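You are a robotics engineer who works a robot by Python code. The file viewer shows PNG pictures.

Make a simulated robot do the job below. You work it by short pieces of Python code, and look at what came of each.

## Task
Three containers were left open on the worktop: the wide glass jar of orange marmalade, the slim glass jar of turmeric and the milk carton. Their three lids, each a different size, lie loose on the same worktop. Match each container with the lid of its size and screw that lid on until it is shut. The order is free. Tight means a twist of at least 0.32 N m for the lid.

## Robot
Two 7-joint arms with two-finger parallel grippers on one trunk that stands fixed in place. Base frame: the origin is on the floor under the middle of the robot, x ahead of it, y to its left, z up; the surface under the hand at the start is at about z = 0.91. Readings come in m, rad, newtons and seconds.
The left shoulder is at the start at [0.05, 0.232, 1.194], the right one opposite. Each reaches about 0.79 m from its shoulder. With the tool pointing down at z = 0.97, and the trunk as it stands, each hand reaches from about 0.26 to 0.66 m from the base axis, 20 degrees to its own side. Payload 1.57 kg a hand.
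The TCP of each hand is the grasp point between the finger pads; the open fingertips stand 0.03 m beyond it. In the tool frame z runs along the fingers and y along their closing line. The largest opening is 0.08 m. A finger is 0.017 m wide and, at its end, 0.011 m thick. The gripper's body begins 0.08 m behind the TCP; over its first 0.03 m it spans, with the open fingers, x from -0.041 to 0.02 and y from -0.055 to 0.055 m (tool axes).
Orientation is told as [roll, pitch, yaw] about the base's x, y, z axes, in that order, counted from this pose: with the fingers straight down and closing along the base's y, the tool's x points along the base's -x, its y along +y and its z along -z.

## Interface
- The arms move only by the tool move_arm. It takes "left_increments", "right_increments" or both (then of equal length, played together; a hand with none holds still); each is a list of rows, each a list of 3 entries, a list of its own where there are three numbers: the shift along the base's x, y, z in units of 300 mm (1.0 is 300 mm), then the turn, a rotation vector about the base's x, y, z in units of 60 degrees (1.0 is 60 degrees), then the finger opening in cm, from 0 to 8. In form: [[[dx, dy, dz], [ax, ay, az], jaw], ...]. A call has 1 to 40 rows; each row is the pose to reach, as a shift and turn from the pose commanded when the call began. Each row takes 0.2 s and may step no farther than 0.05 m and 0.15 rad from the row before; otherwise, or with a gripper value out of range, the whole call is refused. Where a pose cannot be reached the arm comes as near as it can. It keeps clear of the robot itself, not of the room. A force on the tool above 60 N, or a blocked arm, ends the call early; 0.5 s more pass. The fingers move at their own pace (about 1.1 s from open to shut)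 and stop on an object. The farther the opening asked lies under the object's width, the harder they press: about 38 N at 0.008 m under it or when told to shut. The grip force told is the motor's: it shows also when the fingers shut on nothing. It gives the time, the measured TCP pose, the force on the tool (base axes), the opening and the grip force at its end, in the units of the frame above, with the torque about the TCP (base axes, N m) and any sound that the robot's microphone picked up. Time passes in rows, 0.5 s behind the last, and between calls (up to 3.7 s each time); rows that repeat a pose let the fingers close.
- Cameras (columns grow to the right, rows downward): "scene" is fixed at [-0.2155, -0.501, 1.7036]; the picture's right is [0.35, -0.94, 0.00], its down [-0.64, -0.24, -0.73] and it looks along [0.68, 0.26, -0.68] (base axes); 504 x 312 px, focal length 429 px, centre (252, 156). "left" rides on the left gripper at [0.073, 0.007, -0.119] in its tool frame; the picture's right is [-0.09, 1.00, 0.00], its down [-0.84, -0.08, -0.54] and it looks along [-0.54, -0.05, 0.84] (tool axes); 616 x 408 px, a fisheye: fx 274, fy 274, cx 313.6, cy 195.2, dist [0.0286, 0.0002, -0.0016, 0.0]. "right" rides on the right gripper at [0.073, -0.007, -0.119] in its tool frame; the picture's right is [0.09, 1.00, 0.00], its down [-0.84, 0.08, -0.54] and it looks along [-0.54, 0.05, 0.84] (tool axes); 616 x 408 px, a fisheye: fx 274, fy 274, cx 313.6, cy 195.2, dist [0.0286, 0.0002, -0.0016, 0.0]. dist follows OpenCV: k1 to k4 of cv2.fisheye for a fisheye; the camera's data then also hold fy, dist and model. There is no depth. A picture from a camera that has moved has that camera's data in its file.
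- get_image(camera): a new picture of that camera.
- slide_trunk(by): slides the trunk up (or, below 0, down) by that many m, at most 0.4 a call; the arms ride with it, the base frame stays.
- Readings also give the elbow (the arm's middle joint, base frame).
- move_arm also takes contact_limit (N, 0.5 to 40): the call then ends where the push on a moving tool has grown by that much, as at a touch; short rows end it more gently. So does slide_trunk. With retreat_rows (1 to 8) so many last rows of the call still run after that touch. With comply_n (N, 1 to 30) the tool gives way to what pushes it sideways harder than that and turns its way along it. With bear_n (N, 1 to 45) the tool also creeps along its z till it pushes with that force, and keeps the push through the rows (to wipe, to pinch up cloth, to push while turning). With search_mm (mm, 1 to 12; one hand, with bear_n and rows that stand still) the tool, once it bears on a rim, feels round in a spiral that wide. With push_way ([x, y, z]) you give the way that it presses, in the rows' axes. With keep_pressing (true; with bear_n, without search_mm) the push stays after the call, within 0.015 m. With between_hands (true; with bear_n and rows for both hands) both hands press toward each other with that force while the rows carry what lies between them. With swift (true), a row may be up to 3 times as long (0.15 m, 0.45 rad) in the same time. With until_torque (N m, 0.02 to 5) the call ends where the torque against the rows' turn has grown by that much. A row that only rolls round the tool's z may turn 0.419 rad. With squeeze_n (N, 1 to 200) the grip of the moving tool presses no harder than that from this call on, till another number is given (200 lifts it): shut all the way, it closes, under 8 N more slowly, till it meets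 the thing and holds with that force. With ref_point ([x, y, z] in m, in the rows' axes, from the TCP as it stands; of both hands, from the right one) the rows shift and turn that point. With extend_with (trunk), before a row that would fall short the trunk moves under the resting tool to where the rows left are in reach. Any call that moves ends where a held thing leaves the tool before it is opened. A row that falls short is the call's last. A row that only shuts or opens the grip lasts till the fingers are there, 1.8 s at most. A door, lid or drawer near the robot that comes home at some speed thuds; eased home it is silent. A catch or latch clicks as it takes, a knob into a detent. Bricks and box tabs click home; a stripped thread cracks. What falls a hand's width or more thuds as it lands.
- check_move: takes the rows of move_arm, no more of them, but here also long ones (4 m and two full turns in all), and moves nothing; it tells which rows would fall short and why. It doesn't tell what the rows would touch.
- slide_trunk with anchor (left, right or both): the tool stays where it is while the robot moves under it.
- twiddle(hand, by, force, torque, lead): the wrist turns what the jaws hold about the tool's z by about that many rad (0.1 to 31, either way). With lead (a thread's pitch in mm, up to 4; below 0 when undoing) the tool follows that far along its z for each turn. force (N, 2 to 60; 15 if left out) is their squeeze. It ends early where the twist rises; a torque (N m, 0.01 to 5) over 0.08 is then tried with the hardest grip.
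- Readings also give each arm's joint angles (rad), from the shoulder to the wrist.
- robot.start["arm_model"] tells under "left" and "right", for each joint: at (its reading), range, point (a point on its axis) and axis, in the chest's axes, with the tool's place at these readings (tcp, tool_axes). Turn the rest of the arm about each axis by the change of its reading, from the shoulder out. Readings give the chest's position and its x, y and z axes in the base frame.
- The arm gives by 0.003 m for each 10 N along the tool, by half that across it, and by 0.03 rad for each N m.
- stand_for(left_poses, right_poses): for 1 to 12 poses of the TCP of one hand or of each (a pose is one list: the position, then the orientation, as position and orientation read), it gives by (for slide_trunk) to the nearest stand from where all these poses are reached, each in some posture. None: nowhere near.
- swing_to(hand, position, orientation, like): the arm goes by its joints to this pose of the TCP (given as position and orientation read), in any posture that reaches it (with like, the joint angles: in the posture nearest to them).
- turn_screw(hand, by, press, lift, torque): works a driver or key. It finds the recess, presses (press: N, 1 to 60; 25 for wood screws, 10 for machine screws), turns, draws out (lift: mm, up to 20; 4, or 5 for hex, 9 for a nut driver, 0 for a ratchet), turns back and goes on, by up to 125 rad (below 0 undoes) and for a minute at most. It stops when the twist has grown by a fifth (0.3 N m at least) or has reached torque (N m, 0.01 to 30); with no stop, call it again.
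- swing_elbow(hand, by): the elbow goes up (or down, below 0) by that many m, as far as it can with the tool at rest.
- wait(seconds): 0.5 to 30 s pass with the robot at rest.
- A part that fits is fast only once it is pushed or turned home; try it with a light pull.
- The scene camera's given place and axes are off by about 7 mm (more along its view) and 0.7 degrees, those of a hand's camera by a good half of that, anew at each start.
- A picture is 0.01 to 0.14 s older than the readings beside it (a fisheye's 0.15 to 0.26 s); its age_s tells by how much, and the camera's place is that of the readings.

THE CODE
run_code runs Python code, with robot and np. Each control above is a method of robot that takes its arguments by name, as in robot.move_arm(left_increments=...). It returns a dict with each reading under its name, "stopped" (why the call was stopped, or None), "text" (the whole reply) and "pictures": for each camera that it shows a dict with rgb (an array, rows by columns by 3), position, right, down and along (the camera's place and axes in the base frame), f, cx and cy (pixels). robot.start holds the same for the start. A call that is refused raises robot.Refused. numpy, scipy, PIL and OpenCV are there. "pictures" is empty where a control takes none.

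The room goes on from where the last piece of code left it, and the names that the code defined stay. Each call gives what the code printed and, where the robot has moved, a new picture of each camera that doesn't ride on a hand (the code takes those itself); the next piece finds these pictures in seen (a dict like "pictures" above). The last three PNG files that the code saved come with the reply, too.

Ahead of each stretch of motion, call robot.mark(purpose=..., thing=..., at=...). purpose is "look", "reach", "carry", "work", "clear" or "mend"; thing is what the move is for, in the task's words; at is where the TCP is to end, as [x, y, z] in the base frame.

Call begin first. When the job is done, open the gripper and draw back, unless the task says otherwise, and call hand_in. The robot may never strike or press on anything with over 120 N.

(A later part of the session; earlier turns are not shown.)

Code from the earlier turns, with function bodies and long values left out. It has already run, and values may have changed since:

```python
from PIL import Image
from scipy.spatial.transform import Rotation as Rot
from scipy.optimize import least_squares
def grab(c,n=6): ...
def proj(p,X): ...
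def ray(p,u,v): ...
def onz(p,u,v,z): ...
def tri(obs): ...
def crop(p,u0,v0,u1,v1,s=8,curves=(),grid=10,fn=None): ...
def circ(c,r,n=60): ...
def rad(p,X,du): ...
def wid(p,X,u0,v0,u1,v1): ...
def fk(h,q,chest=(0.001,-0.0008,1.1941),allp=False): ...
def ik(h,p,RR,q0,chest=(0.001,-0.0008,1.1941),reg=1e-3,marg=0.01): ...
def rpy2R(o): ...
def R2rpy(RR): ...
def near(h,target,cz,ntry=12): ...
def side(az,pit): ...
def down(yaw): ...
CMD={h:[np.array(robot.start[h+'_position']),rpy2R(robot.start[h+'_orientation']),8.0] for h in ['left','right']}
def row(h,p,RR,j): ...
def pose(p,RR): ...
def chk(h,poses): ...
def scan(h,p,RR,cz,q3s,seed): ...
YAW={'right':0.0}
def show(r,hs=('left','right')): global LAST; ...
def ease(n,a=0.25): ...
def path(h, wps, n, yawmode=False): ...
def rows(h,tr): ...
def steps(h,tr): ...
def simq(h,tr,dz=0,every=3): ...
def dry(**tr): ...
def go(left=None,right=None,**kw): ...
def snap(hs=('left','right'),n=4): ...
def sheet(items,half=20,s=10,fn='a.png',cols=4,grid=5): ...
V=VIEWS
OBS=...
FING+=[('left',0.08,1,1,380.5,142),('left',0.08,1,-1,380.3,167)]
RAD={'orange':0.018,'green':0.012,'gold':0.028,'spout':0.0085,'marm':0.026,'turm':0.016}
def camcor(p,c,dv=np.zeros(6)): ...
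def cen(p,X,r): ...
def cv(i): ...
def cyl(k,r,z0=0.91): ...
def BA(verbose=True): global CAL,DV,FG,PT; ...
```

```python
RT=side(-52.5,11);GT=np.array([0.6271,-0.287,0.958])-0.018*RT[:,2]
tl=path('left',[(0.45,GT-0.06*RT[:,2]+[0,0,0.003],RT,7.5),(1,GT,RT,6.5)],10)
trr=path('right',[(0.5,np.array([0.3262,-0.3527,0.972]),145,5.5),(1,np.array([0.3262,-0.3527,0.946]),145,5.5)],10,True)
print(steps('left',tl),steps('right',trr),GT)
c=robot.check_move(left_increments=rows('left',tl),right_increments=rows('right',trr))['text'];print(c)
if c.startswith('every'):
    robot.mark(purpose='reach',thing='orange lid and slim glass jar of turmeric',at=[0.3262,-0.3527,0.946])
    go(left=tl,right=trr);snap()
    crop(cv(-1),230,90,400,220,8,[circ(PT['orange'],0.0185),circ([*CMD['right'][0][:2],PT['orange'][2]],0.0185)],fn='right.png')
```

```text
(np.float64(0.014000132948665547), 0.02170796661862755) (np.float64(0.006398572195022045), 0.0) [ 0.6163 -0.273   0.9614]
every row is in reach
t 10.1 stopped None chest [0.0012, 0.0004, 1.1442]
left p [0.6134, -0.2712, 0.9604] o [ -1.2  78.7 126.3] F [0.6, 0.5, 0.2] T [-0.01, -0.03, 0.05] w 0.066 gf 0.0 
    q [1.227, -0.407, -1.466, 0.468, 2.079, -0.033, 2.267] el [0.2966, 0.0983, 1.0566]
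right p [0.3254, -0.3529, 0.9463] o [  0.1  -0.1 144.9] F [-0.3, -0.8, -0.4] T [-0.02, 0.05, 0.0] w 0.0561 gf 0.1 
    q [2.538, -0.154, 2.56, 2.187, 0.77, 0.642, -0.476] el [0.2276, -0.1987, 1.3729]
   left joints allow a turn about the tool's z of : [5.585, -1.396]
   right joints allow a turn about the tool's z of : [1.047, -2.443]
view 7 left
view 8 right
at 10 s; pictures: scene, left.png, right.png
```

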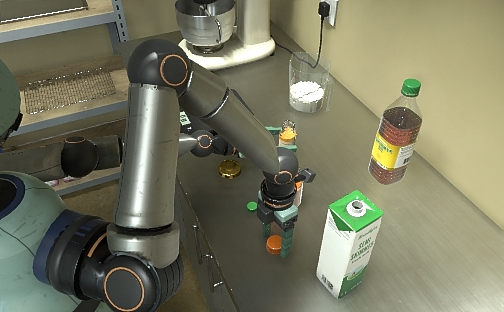

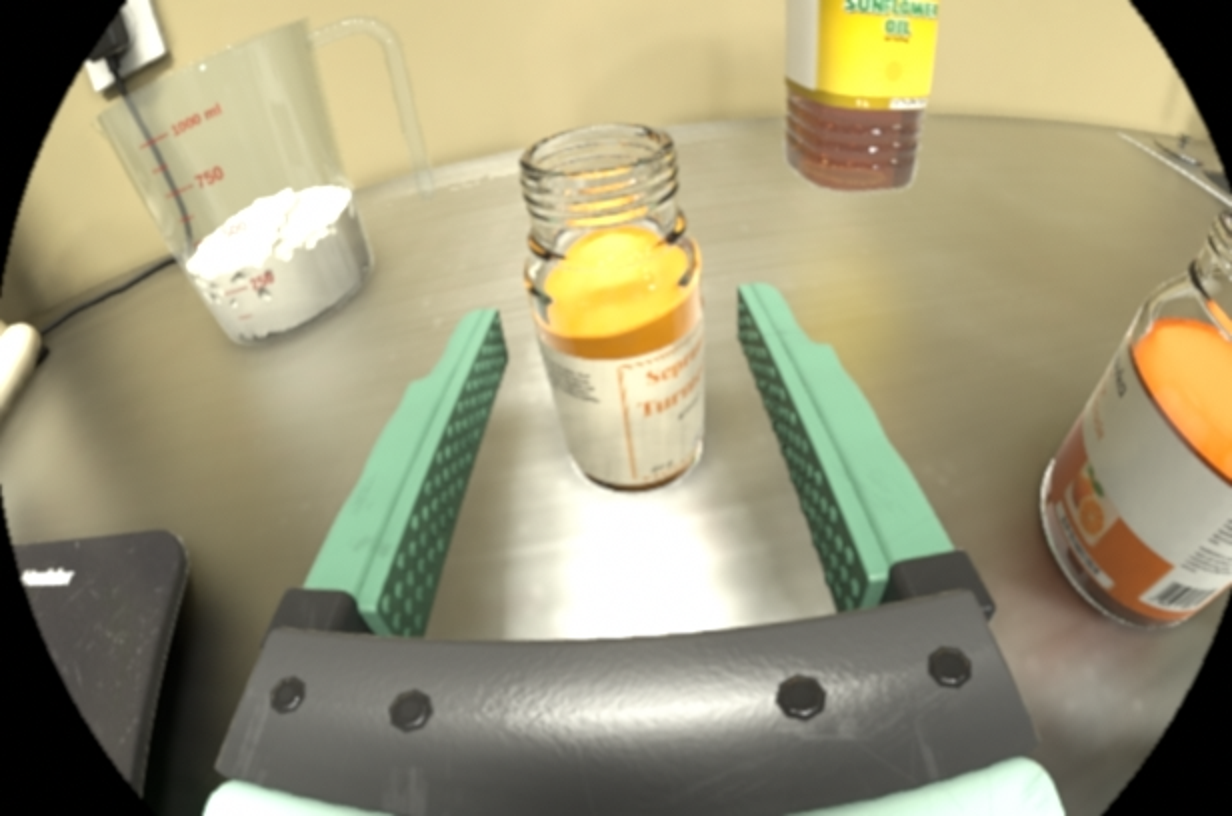

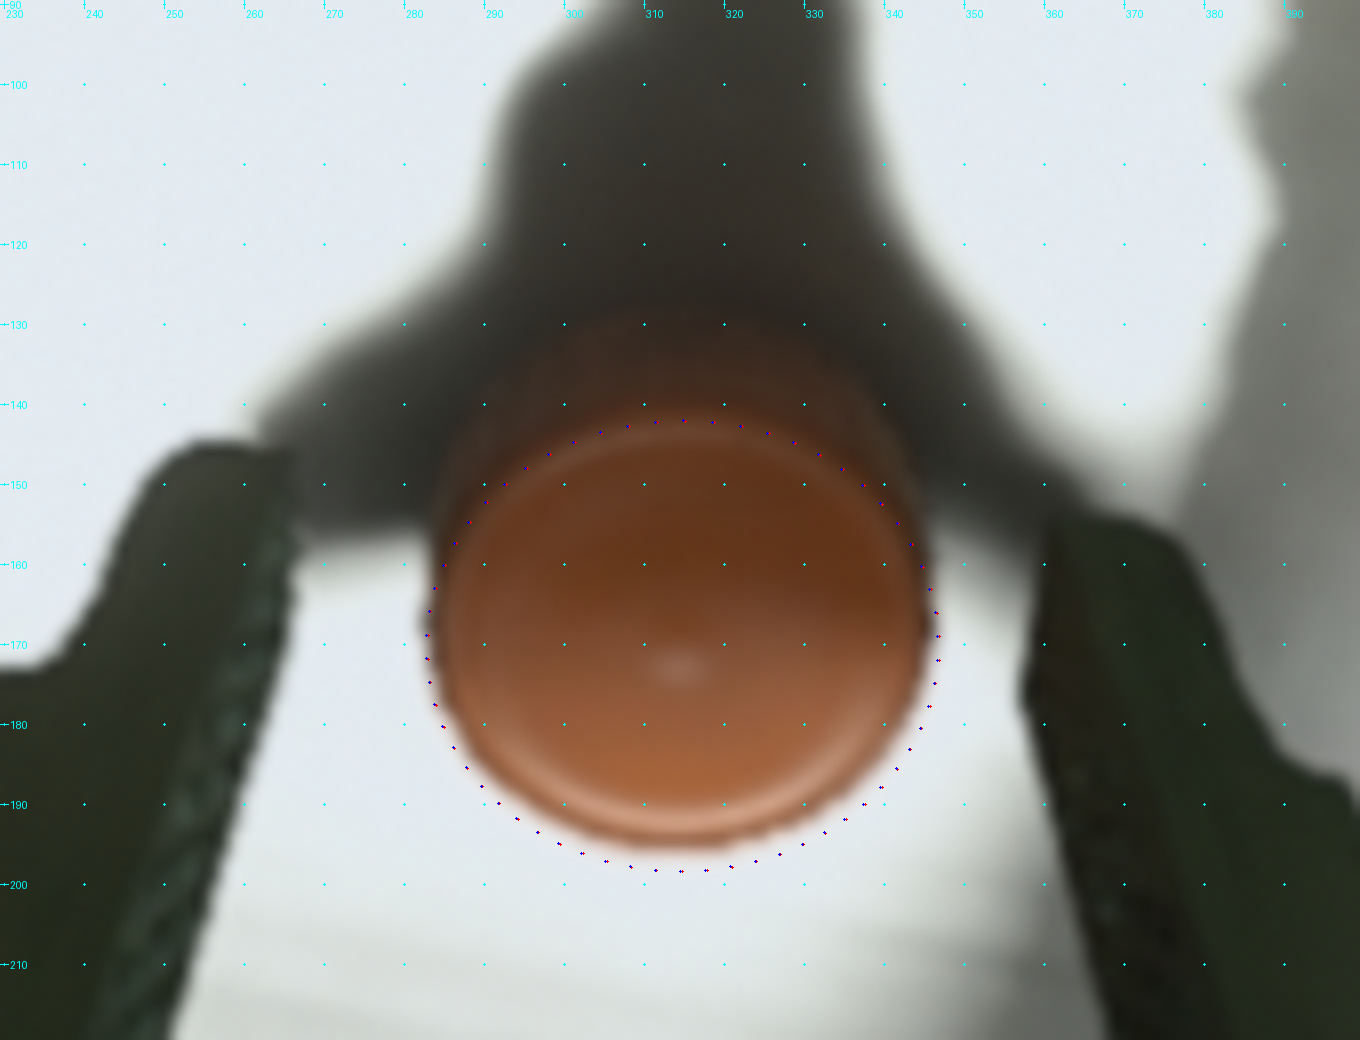

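```python
OBS['orange'][8]=(314.3,168.6)
OBS['turm'][7]=(298,76.3)
BA()
print('jar in left tool',V[7]['R'].T@(np.array([*PT['turm'][:2],0.957])-V[7]['tcp']-DV[7][:3]))
print('lid in right tool',V[8]['R'].T@(PT['orange']-V[8]['tcp']-DV[8][:3]))
crop(cv(7),230,50,390,260,6,[circ(PT['turm'],0.016),circ([*PT['turm'][:2],0.911],0.0215),circ([*PT['turm'][:2],0.965],0.0215),np.array([[*PT['turm'][:2],0.965]])+np.outer(np.linspace(-.04,.04,30),V[7]['R'][:,1])],fn='b.png')
```

```text
orange [ 0.3262 -0.3528  0.9301] [[0.3, -0.2], [-0.0, -0.0], [0.1, 0.1], [-0.3, -0.1], [0.4, 0.1], [-0.2, 0.2], [0.0, -0.0], [0.1, 0.1]]
green [ 0.4101 -0.2679  0.9222] [[-0.1, -0.1], [-0.1, 0.1], [-0.0, -0.1], [-0.4, -0.1], [0.5, 0.2], [0.2, 0.3], [-0.1, -0.5]]
gold [ 0.5085 -0.1683  0.924 ] [[-0.5, -0.0], [-0.2, 0.2], [0.0, 0.0], [-0.0, 0.1], [-1.1, -0.5], [0.2, 0.5]]
spout [ 0.2942 -0.4985  1.1463] [[-0.2, 0.0], [-0.1, 0.0]]
marm [ 0.4641 -0.3347  1.0125] [[0.2, 0.2], [0.4, -0.1], [0.3, -0.4], [0.0, -0.0], [-0.0, -0.1], [-0.1, -0.2]]
turm [ 0.6268 -0.2873  1.0074] [[0.2, 0.1], [-0.2, 0.5], [0.2, 0.1], [0.8, -0.3], [-0.1, 0.4], [-0.1, -0.1]]
{'scene': array([ 0.0002, -0.0005,  0.0132, -0.0001,  0.0021,  0.0036]), 'left': array([ 0.001 ,  0.0017,  0.009 , -0.0037,  0.0104,  0.0067]), 'right': array([-0.0001,  0.0031, -0.0052, -0.0084,  0.0021,  0.0007])} [-0.0006 -0.0021  0.0008] 22.59602794922253
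jar in left tool [ 0.0003 -0.0001  0.0211]
lid in right tool [ 0.001  -0.0009  0.0164]
at 10 s; pictures: b.png
```

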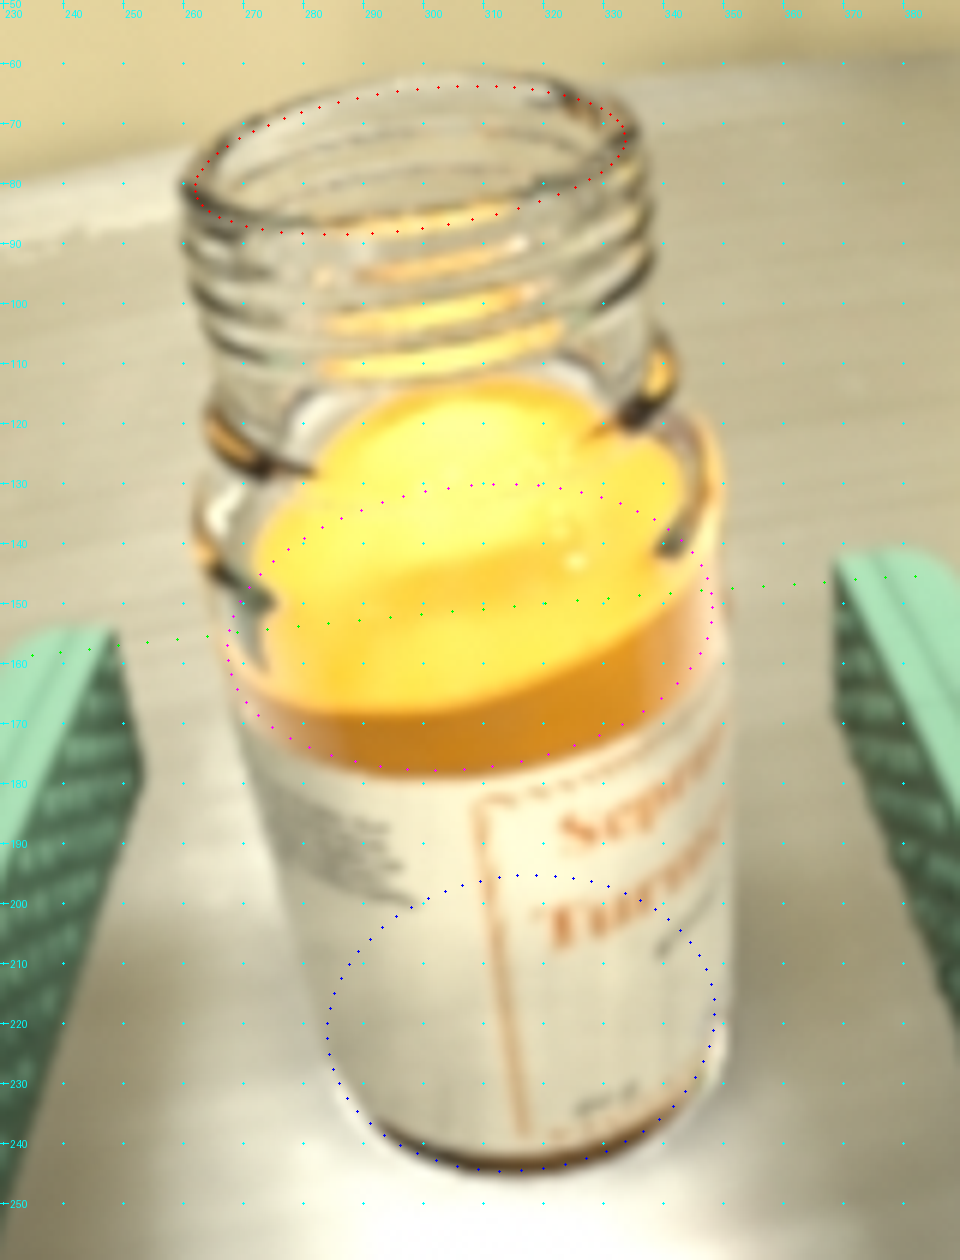

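```python
def hold(h,j,n=1): return [(CMD[h][0].copy(),CMD[h][1],j)]*n
pr=CMD['right'][0]+CMD['right'][1]@[0.001,-0.0008,0]
go(left=hold('left',5.5)+hold('left',0),right=[(pr,CMD['right'][1],4.8),(pr,CMD['right'][1],0)]);snap()
crop(cv(-1),230,90,400,220,6,[circ(V[-1]['tcp']+[0,0,-0.0162],0.018)],fn='right.png')
crop(cv(-2),230,50,390,260,5,[circ(PT['turm'],0.016),circ([*PT['turm'][:2],0.911],0.0215)],fn='left.png')
```

```text
t 11.2 stopped None chest [0.0011, 0.0003, 1.1442]
left p [0.6139, -0.2706, 0.961] o [ -1.1  78.9 126.4] F [0.5, 0.9, 0.4] T [-0.02, -0.02, -0.03] w 0.0415 gf 37.5 
    q [1.229, -0.407, -1.473, 0.469, 2.08, -0.03, 2.271] el [0.2984, 0.0973, 1.0574]
right p [0.3265, -0.3531, 0.946] o [  0.   -0.1 144.8] F [-0.3, 0.6, -0.7] T [0.03, 0.02, -0.01] w 0.0381 gf 37.4 
    q [2.536, -0.155, 2.562, 2.183, 0.77, 0.644, -0.473] el [0.2296, -0.1954, 1.3733]
   left joints allow a turn about the tool's z of : [5.585, -1.396]
   right joints allow a turn about the tool's z of : [1.047, -2.443]
view 9 left
view 10 right
at 11 s; pictures: scene, right.png, left.png
```

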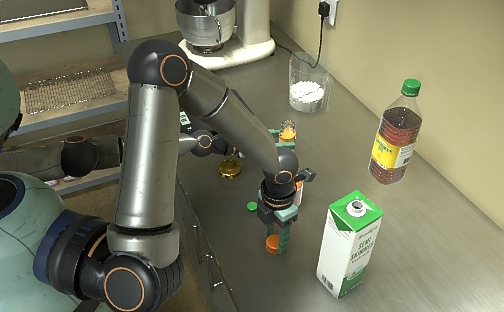

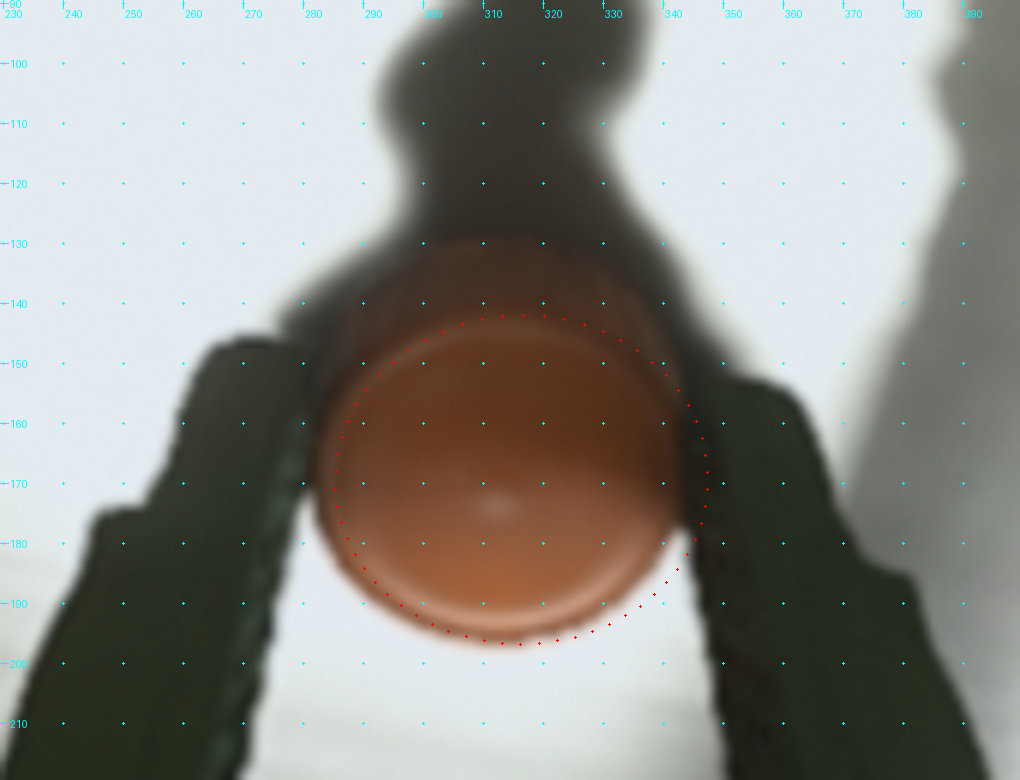

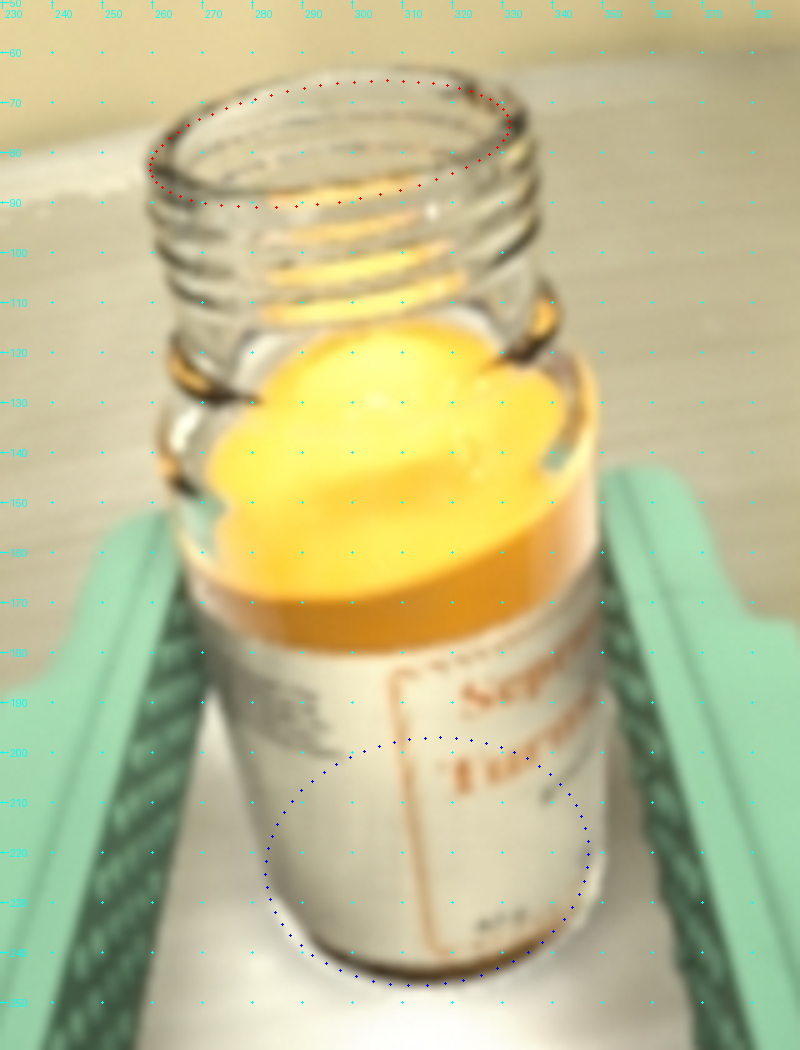

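```python
for i,p in enumerate(V):
    if p['hand']!='scene': print(i,p['hand'],p['R'].T@(p['position']-p['tcp']),p['R'].T@p['along'],p['R'].T@p['right'])
r=robot.get_image(camera='right');print({k:v for k,v in r.items() if k!='pictures'})
SH=np.array([-0.032,0.012,0]);TN=PT['turm']+SH
trr=path('right',[(0.2,np.array([0.335,-0.35,1.04]),165,0),(0.45,np.array([0.40,-0.32,1.09]),215,0),(0.8,np.array([0.54,-0.285,1.085]),285,0),(1,np.array([*TN[:2],1.06]),320,0)],29,True)
dry(right=trr)
for p,RR,j in trr[::2]: print(p.round(3),np.degrees(R2rpy(RR)[2]).round(),(p+RR@[0.095,0,-0.11]).round(3))
```

```text
1 left [ 0.0736  0.0065 -0.1184] [-0.5395 -0.05    0.8406] [-0.0916  0.9958  0.0005]
2 right [ 0.0741 -0.0069 -0.1179] [-0.5409  0.0523  0.8394] [ 0.0939  0.9956 -0.0015]
3 left [ 0.0728  0.0087 -0.1198] [-0.5405 -0.0491  0.8399] [-0.0919  0.9958 -0.0009]
4 right [ 0.0733 -0.0086 -0.1182] [-0.5406  0.0506  0.8398] [0.0937 0.9956 0.0002]
5 left [ 0.0727  0.0073 -0.1195] [-0.5402 -0.0486  0.8401] [-0.0912  0.9958 -0.0011]
6 right [ 0.0733 -0.007  -0.1201] [-0.5402  0.0477  0.8401] [0.0924 0.9957 0.0029]
7 left [ 0.0728  0.0064 -0.1204] [-0.5388 -0.0489  0.8411] [-0.0908  0.9958 -0.0002]
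8 right [ 0.0748 -0.0083 -0.117 ] [-0.5396  0.0491  0.8404] [0.0919 0.9957 0.0009]
9 left [ 0.0737  0.0077 -0.1191] [-0.5403 -0.0508  0.84  ] [-0.0919  0.9957  0.0009]
10 right [ 0.0743 -0.0088 -0.1178] [-0.5388  0.0496  0.841 ] [0.0915 0.9959 0.    ]
{'stopped': None, 'text': 'taken', 'taken': ''}
right steps (np.float64(0.01913805526286465), 0.16324115511849643)
every row is in reach
[ 0.327 -0.353  0.949] 145.0 [ 0.406 -0.407  1.059]
[ 0.328 -0.352  0.969] 148.0 [ 0.408 -0.403  1.079]
[ 0.33  -0.352  1.002] 153.0 [ 0.415 -0.394  1.112]
[ 0.334 -0.35   1.035] 163.0 [ 0.425 -0.378  1.145]
[ 0.345 -0.345  1.059] 176.0 [ 0.44  -0.351  1.169]
[ 0.368 -0.334  1.08 ] -166.0 [ 0.46  -0.311  1.19 ]
[ 0.396 -0.322  1.09 ] -148.0 [ 0.476 -0.271  1.2  ]
[ 0.425 -0.312  1.09 ] -131.0 [ 0.487 -0.24   1.2  ]
[ 0.461 -0.303  1.089] -113.0 [ 0.499 -0.215  1.199]
[ 0.498 -0.294  1.088] -96.0 [ 0.508 -0.2    1.198]
[ 0.531 -0.287  1.086] -80.0 [ 0.515 -0.193  1.196]
[ 0.558 -0.282  1.081] -65.0 [ 0.517 -0.196  1.191]
[ 0.578 -0.278  1.071] -52.0 [ 0.519 -0.203  1.181]
[ 0.591 -0.276  1.063] -43.0 [ 0.521 -0.211  1.173]
[ 0.595 -0.275  1.06 ] -40.0 [ 0.522 -0.214  1.17 ]
at 11 s; pictures: scene
```

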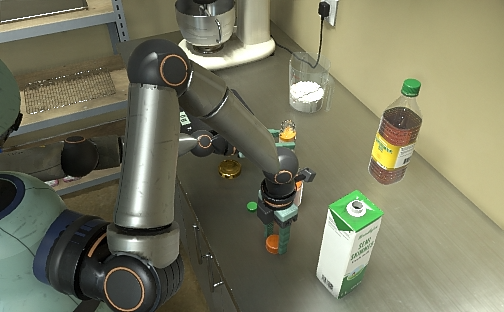

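```python
def mount(h):
    s=1 if h=='left' else -1
    al=np.array([-0.540,-s*0.0497,0.8402]);al/=np.linalg.norm(al);ri=np.array([-s*0.092,0.9957,0]);ri-=al*(al@ri);ri/=np.linalg.norm(ri)
    return np.array([0.0733,s*0.007,-0.119]),np.stack([ri,np.cross(al,ri),al],1)
def fixview(p):
    if p['hand']=='scene': return
    t,M=mount(p['hand']);p['R']=np.stack([p['right'],p['down'],p['along']],1)@M.T;p['tcp']=p['position']-p['R']@t
for p in V: fixview(p)
def snap(hs=('left','right'),n=4):
    for h in hs:
        p=grab(h,n);p['hand']=h;fixview(p);V.append(p);print('view',len(V)-1,h,p.get('tcp'))
        Image.fromarray(p['rgb']).resize((p['rgb'].shape[1]*2,p['rgb'].shape[0]*2),Image.BICUBIC).save(h+'.png')
print([ (i,p['tcp']) for i,p in enumerate(V) if i>4])
p0=CMD['left'][0]
d=np.array([-0.0335,0.013,0])
tl=path('left',[(0.3,p0+0.25*d+[0,0,0.004],RT,0),(0.7,p0+0.9*d+[0,0,0.004],RT,0),(1,p0+d+[0,0,-0.0005],RT,0)],12);tl=tl+[tl[-1]]*21
trr=path('right',[(0.2,np.array([0.335,-0.35,1.04]),165,0),(0.45,np.array([0.40,-0.32,1.085]),215,0),(0.8,np.array([0.54,-0.285,1.08]),285,0),(1,np.array([*TN[:2],1.056]),320,0)],33,True)
print(steps('right',trr))
c=robot.check_move(left_increments=rows('left',tl),right_increments=rows('right',trr))['text'];print(c)
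if c.startswith('every'):
    robot.mark(purpose='carry',thing='orange lid to the slim glass jar of turmeric',at=[float(TN[0]),float(TN[1]),1.04])
    go(left=tl,right=trr);YAW['right']=320;snap()
```

```text
[(5, array([ 0.5453, -0.208 ,  0.9896])), (6, array([ 0.3197, -0.3579,  0.9949])), (7, array([ 0.613 , -0.2699,  0.9603])), (8, array([ 0.3275, -0.3527,  0.9443])), (9, array([ 0.6135, -0.2709,  0.9614])), (10, array([ 0.3285, -0.3523,  0.9447]))]
(np.float64(0.016799769229308016), 0.14319496970496595)
every row is in reach
t 18.2 stopped None chest [0.001, 0.0002, 1.1443]
left p [0.5827, -0.26, 0.9609] o [ -1.1  78.9 126.4] F [0.2, -0.3, 0.0] T [-0.04, 0.0, -0.03] w 0.0415 gf 37.8 
    q [1.41, -0.253, -1.913, 0.869, 2.684, 0.253, 2.155] el [0.3282, 0.141, 1.0925]
right p [0.5938, -0.2767, 1.0571] o [ -0.1   0.  -39.8] F [-0.7, -0.2, 0.6] T [0.02, 0.01, 0.0] w 0.0381 gf 38.0 
    q [2.012, -0.176, 2.29, 0.682, 0.817, 1.559, -2.782] el [0.3202, -0.1929, 1.2566]
   left joints allow a turn about the tool's z of : [5.934, -1.222]
   right joints allow a turn about the tool's z of : [5.76, -0.175]
view 11 left [ 0.5826 -0.2604  0.9619]
view 12 right [ 0.5944 -0.2751  1.0565]
at 18 s; pictures: scene, left.png, right.png
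```

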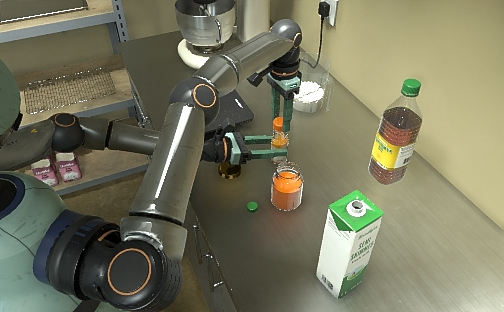

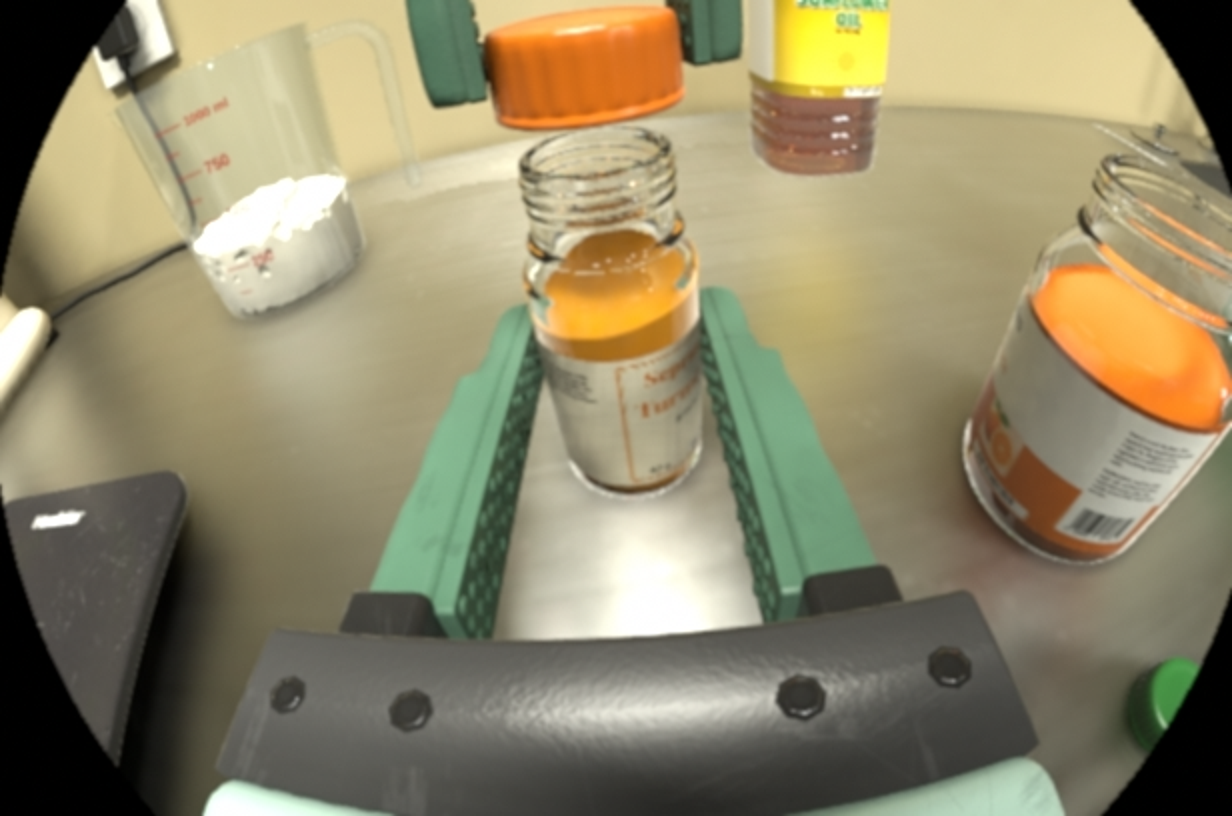

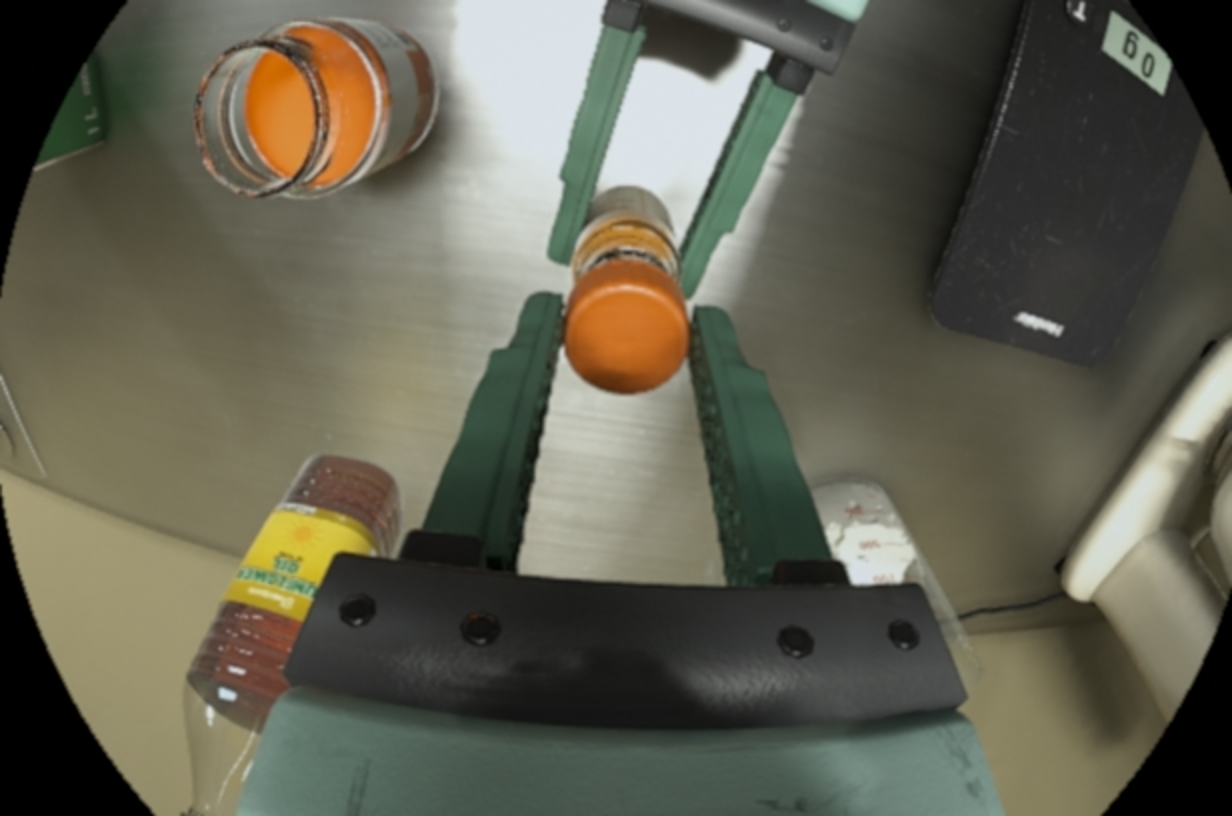

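```python
OBS['marm'][12]=(130.3,58)
BA()
J=np.array([0.5958,-0.2768,1.0075]);Ld=np.array([0.5944,-0.2757,1.0565-0.0155])
crop(cv(11),195,0,380,140,7,[circ(J,0.0165),circ(Ld,0.0185),circ(Ld-[0,0,0.0195],0.0188)],fn='a.png')
crop(cv(12),265,80,375,210,9,[circ(J,0.0165),circ(Ld,0.0185),circ(Ld-[0,0,0.0195],0.0188),circ([*J[:2],0.912],0.021),circ([*J[:2],0.965],0.0215)],fn='b.png')
crop(cv(12),85,0,235,110,8,[circ(PT['marm'],0.026),circ([*PT['marm'][:2],0.915],0.036),circ([*PT['marm'][:2],0.97],0.036)],fn='c.png')
```

```text
orange [ 0.3264 -0.3533  0.9299] [[0.4, -0.1], [-0.1, -0.1], [-0.0, 0.0], [-0.3, -0.1], [0.3, 0.1], [-0.3, 0.2], [-0.0, -0.0], [0.0, 0.1]]
green [ 0.4104 -0.2683  0.922 ] [[-0.1, -0.1], [-0.1, 0.1], [0.0, -0.1], [-0.4, -0.1], [0.5, 0.1], [0.2, 0.3], [-0.1, -0.5]]
gold [ 0.509  -0.1686  0.9239] [[-0.5, -0.0], [-0.1, 0.2], [0.1, 0.1], [-0.1, 0.1], [-1.0, -0.6], [0.2, 0.5]]
spout [ 0.2938 -0.4985  1.1463] [[-0.2, 0.0], [-0.1, 0.0]]
marm [ 0.4645 -0.3352  1.0124] [[0.2, 0.2], [0.4, -0.0], [0.1, -0.3], [0.0, -0.0], [-0.2, -0.0], [-0.1, -0.2], [-0.0, -0.1]]
turm [ 0.6276 -0.2877  1.0073] [[0.2, 0.1], [-0.2, 0.6], [0.2, 0.1], [0.8, -0.2], [-0.1, 0.3], [-0.1, -0.1]]
{'scene': array([-0.0013,  0.0004,  0.0128,  0.0008,  0.0041,  0.0031]), 'left': array([ 0.0004,  0.0015,  0.0089, -0.0044,  0.0104,  0.0067]), 'right': array([ 0.0008,  0.0023, -0.0056, -0.0099,  0.0001,  0.0004])} [-0.0006 -0.003   0.0008] 22.52897429132813
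at 18 s; pictures: a.png, b.png, c.png
```

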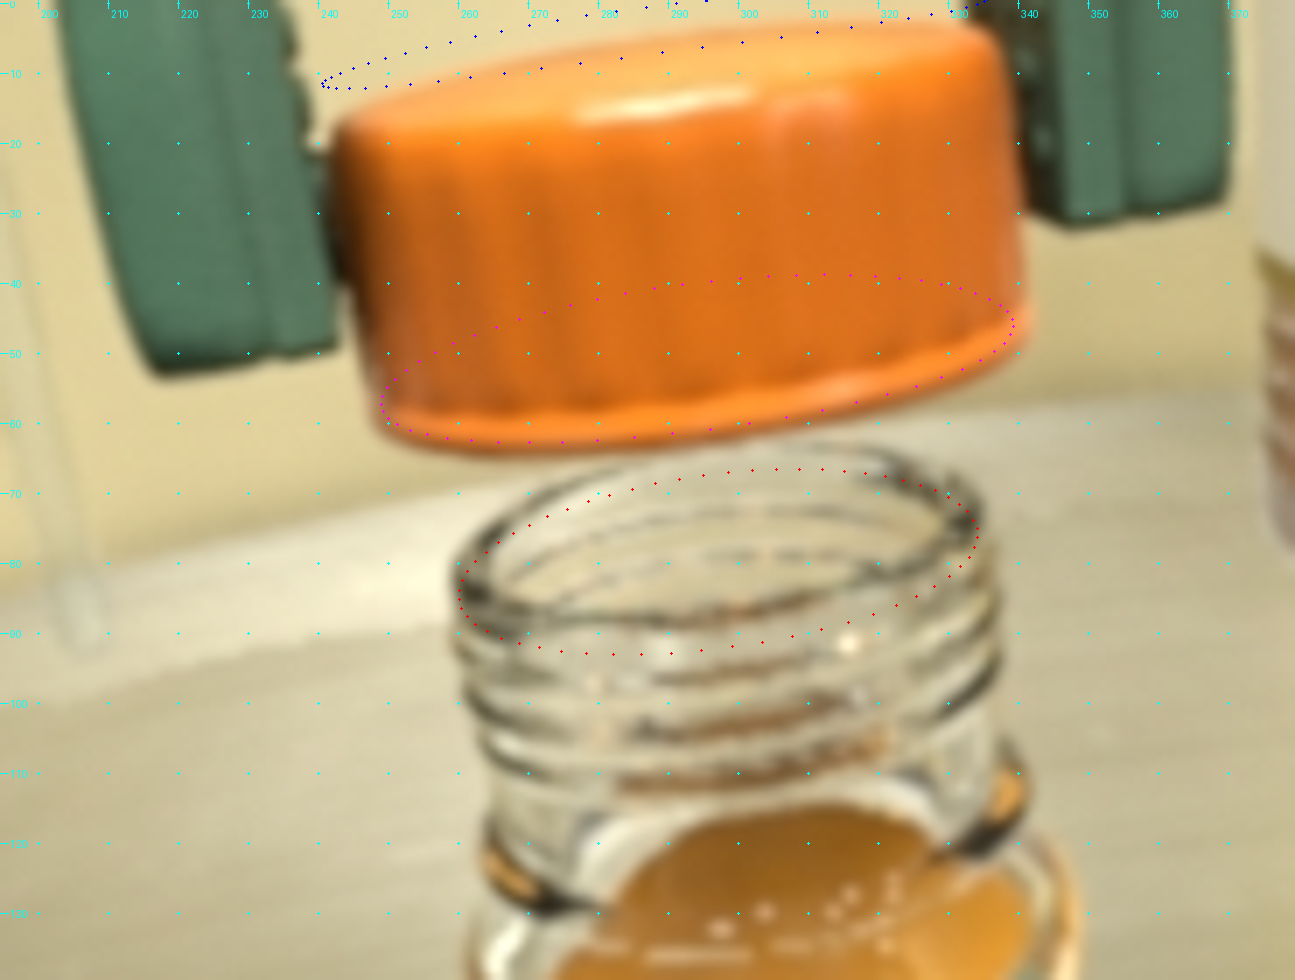

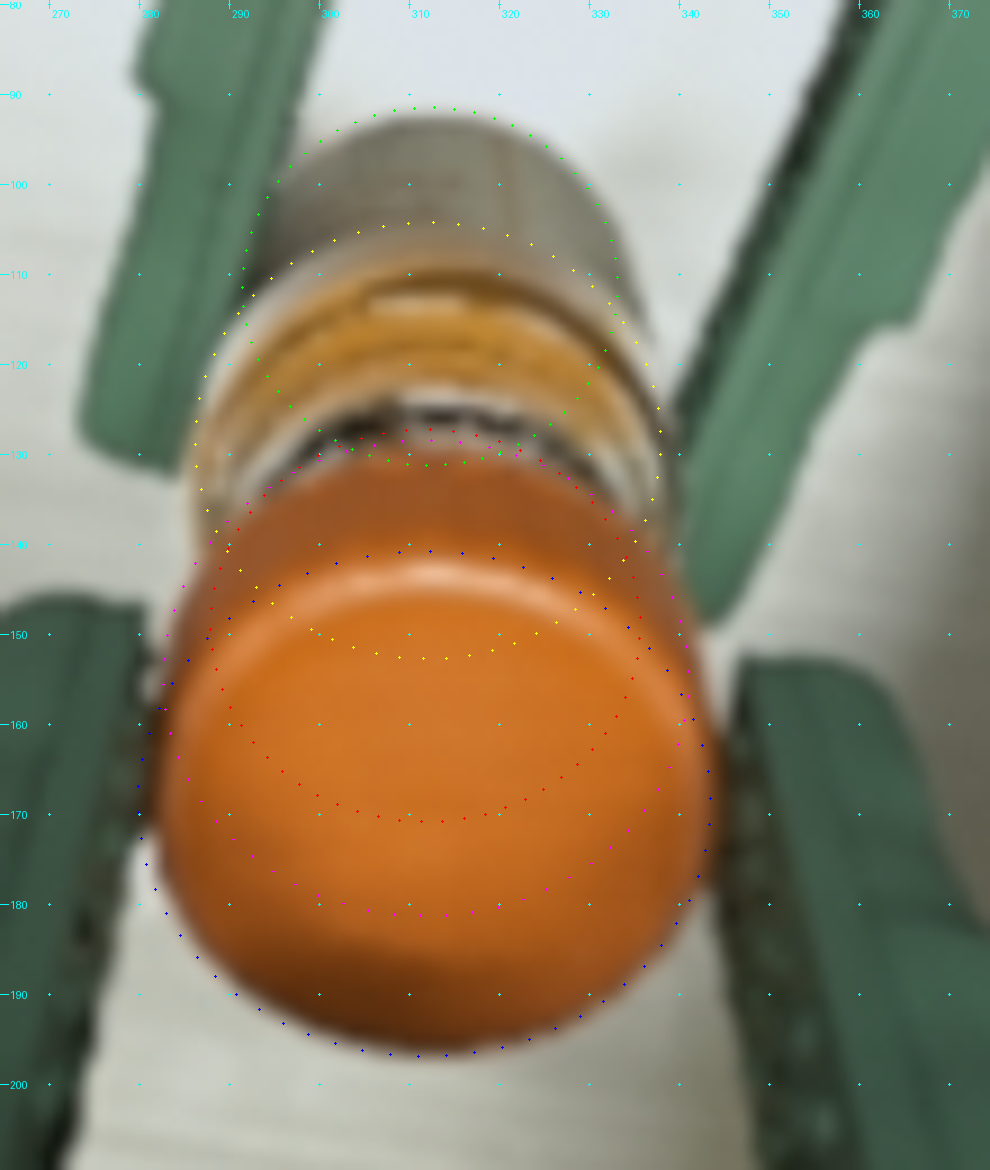

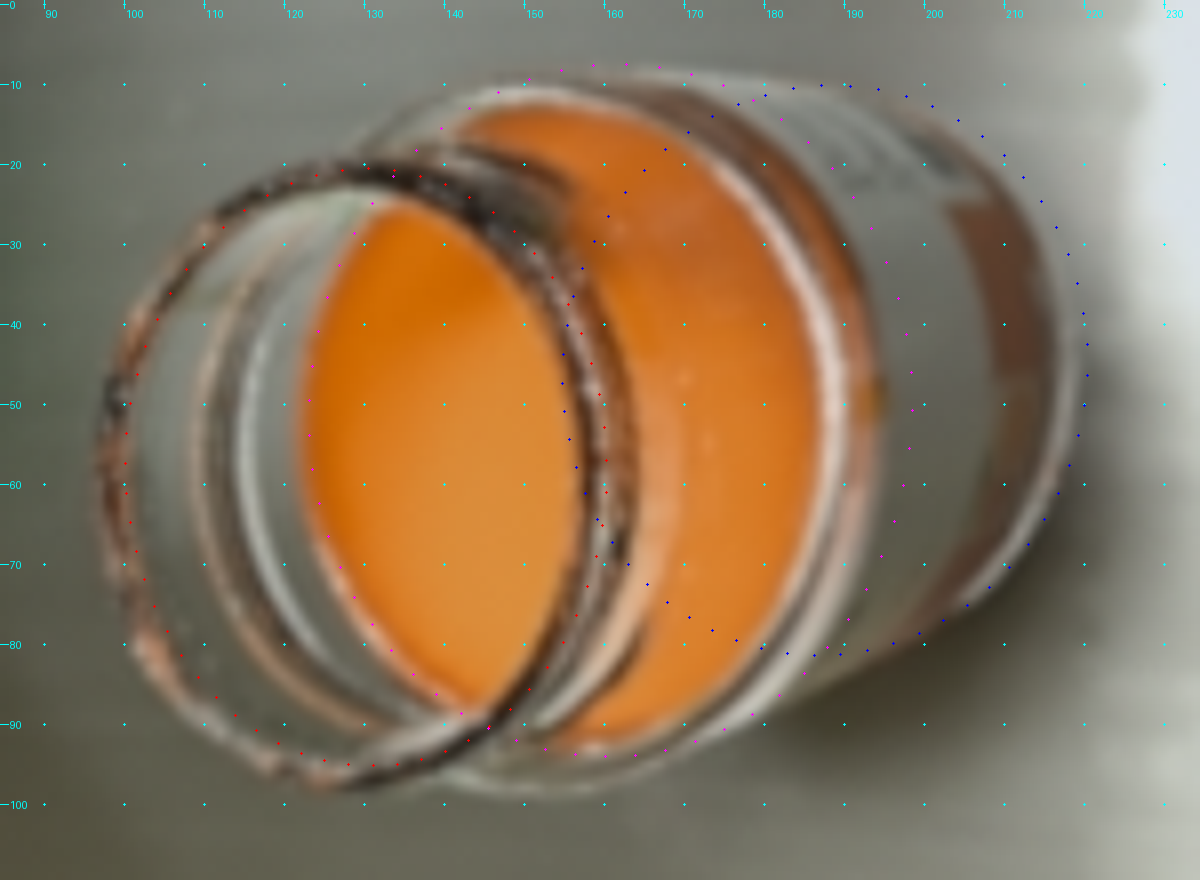

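```python
p0=CMD['right'][0];RR=CMD['right'][1];xy=p0[:2]+[0.0015,-0.0011]
trr=[(np.r_[xy,z],RR,0) for z in [1.051,1.046,1.042,1.039,1.037,1.035,1.033,1.031,1.029,1.027,1.025]]
r=go(right=trr,contact_limit=3.5);snap()
crop(cv(-2),195,0,380,180,6,[],fn='left.png')
```

```text
t 19.6 stopped stopped in row 4 (right hand): the force on the tool changed by as much as was asked; the commanded pose now lies on the row's line, as far along as the tool got chest [0.0011, 0.0003, 1.1442]
left p [0.5827, -0.26, 0.9609] o [ -1.   78.9 126.5] F [-0.5, 0.1, 0.4] T [0.0, -0.02, -0.01] w 0.0415 gf 38.0 
    q [1.408, -0.253, -1.911, 0.869, 2.684, 0.253, 2.155] el [0.3282, 0.141, 1.0925]
right p [0.5956, -0.2767, 1.0464] o [  0.    0.1 -40. ] F [-0.4, -0.6, 0.5] T [0.01, -0.02, 0.0] w 0.0381 gf 37.8 
    q [1.993, -0.176, 2.292, 0.684, 0.824, 1.538, -2.782] el [0.3229, -0.1943, 1.2523]
   right joints allow a turn about the tool's z of : [5.76, -0.175]
   stopped in row 4 (right hand) : the force on the tool changed by as much as was asked; the commanded pose now lies on the row's line, as far along as the tool got
view 13 left [ 0.5826 -0.2605  0.9618]
view 14 right [ 0.5963 -0.2745  1.0457]
at 20 s; pictures: scene, right.png, left.png
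```

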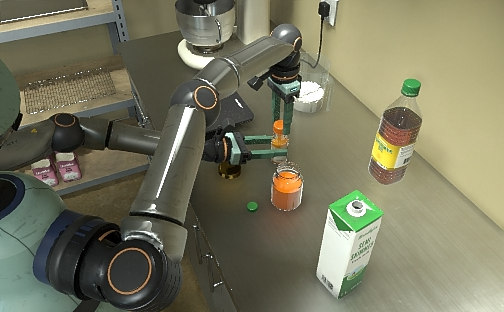

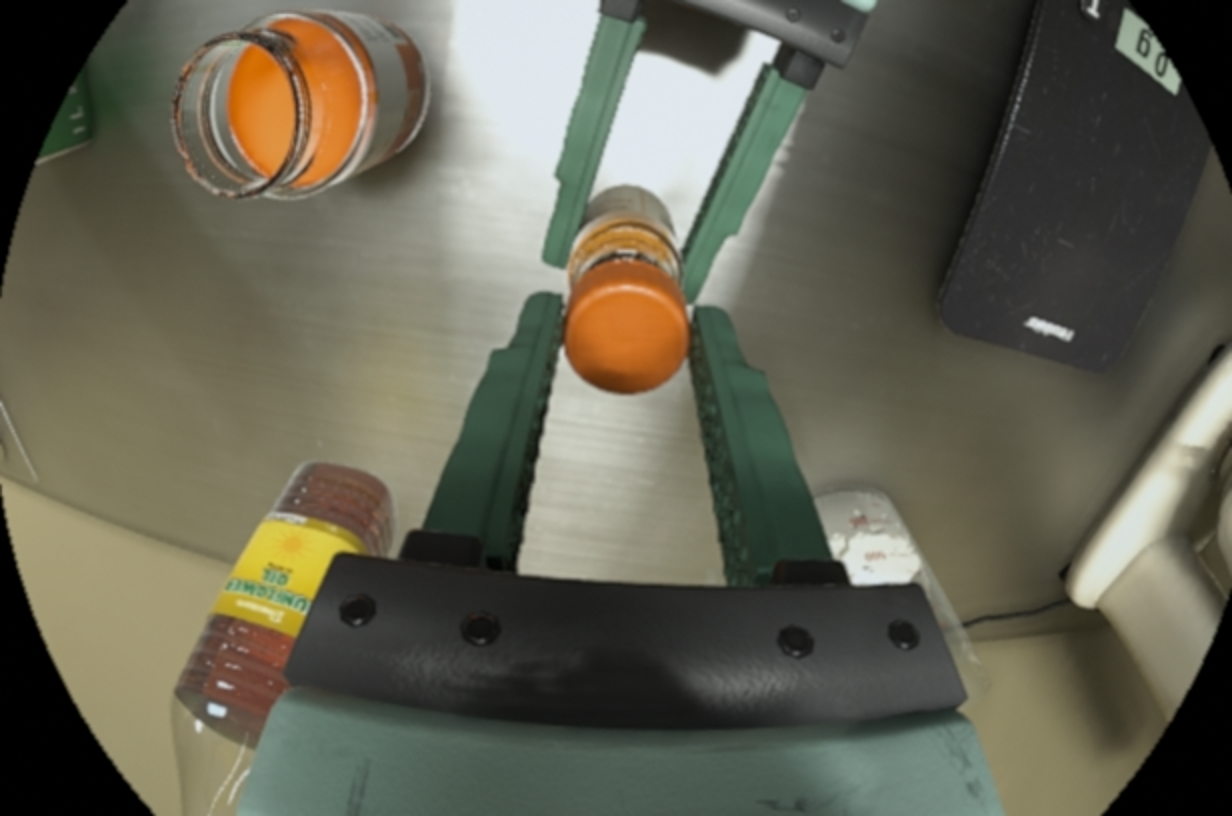

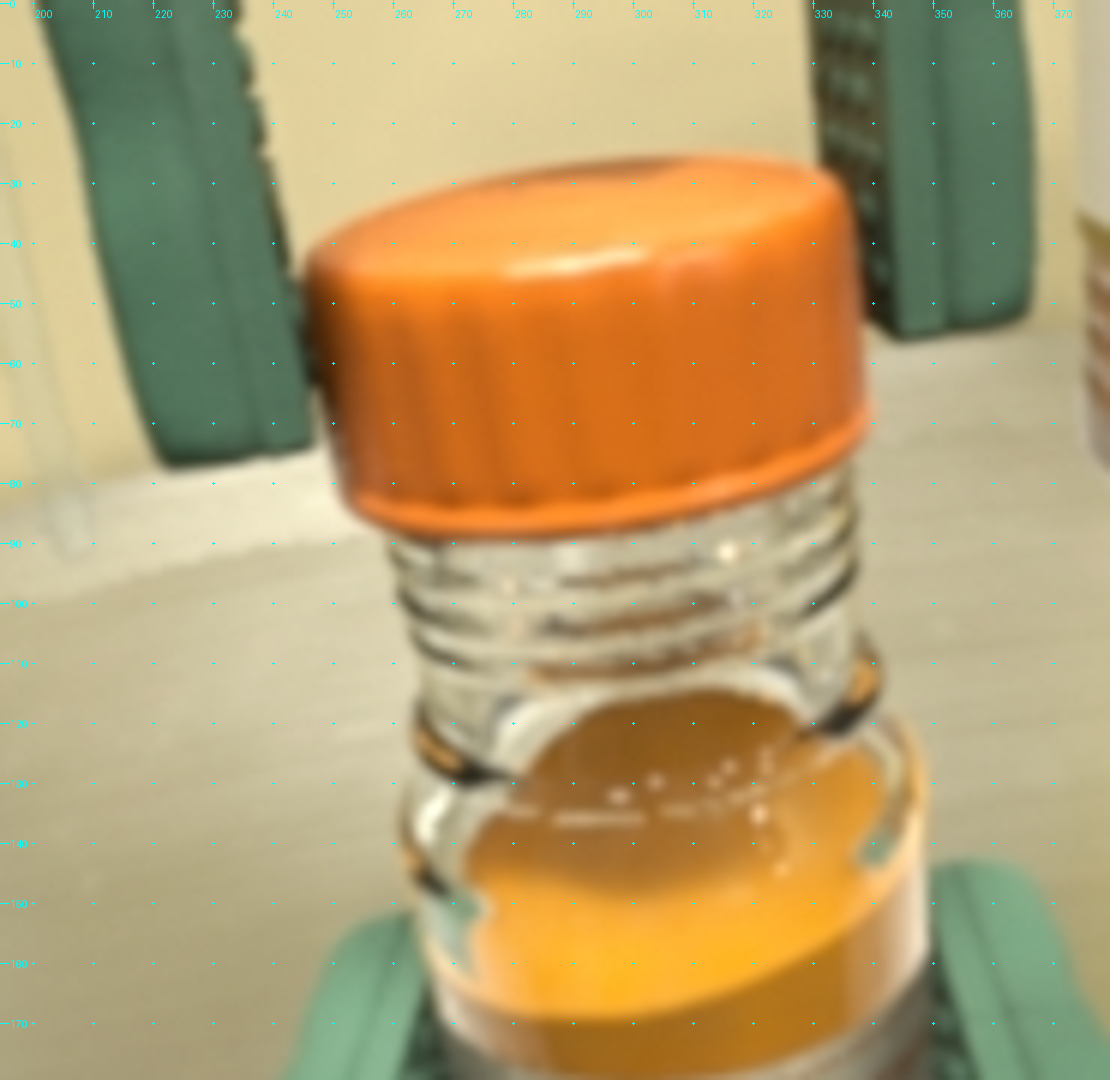

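```python
p0=CMD['right'][0];RR=CMD['right'][1];xy=p0[:2]+0.0007*RT[:2,1]
trr=[(np.r_[xy,z],RR,0) for z in np.arange(1.046,1.0255,-0.002)]
r=go(right=trr,contact_limit=6);snap()
crop(cv(-2),195,0,380,180,6,[],fn='left.png')
crop(cv(-1),265,80,375,210,8,[],fn='right.png')
```

```text
t 20.8 stopped stopped in row 4 (right hand): the force on the tool changed by as much as was asked; the commanded pose now lies on the row's line, as far along as the tool got chest [0.0011, 0.0003, 1.1442]
left p [0.5827, -0.2599, 0.9609] o [ -1.1  79.  126.6] F [0.1, -0.3, 0.4] T [0.01, -0.03, -0.01] w 0.0415 gf 37.4 
    q [1.408, -0.253, -1.911, 0.869, 2.683, 0.253, 2.155] el [0.3282, 0.141, 1.0925]
right p [0.5947, -0.2766, 1.046] o [  0.    0.1 -40. ] F [-0.6, 0.0, 1.0] T [0.02, 0.02, -0.01] w 0.0381 gf 37.5 
    q [1.997, -0.178, 2.292, 0.695, 0.824, 1.536, -2.787] el [0.3235, -0.1935, 1.2524]
   right joints allow a turn about the tool's z of : [5.76, -0.175]
   stopped in row 4 (right hand) : the force on the tool changed by as much as was asked; the commanded pose now lies on the row's line, as far along as the tool got
view 15 left [ 0.5826 -0.2604  0.9618]
view 16 right [ 0.596  -0.2763  1.0439]
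at 21 s; pictures: scene, left.png, right.png
```

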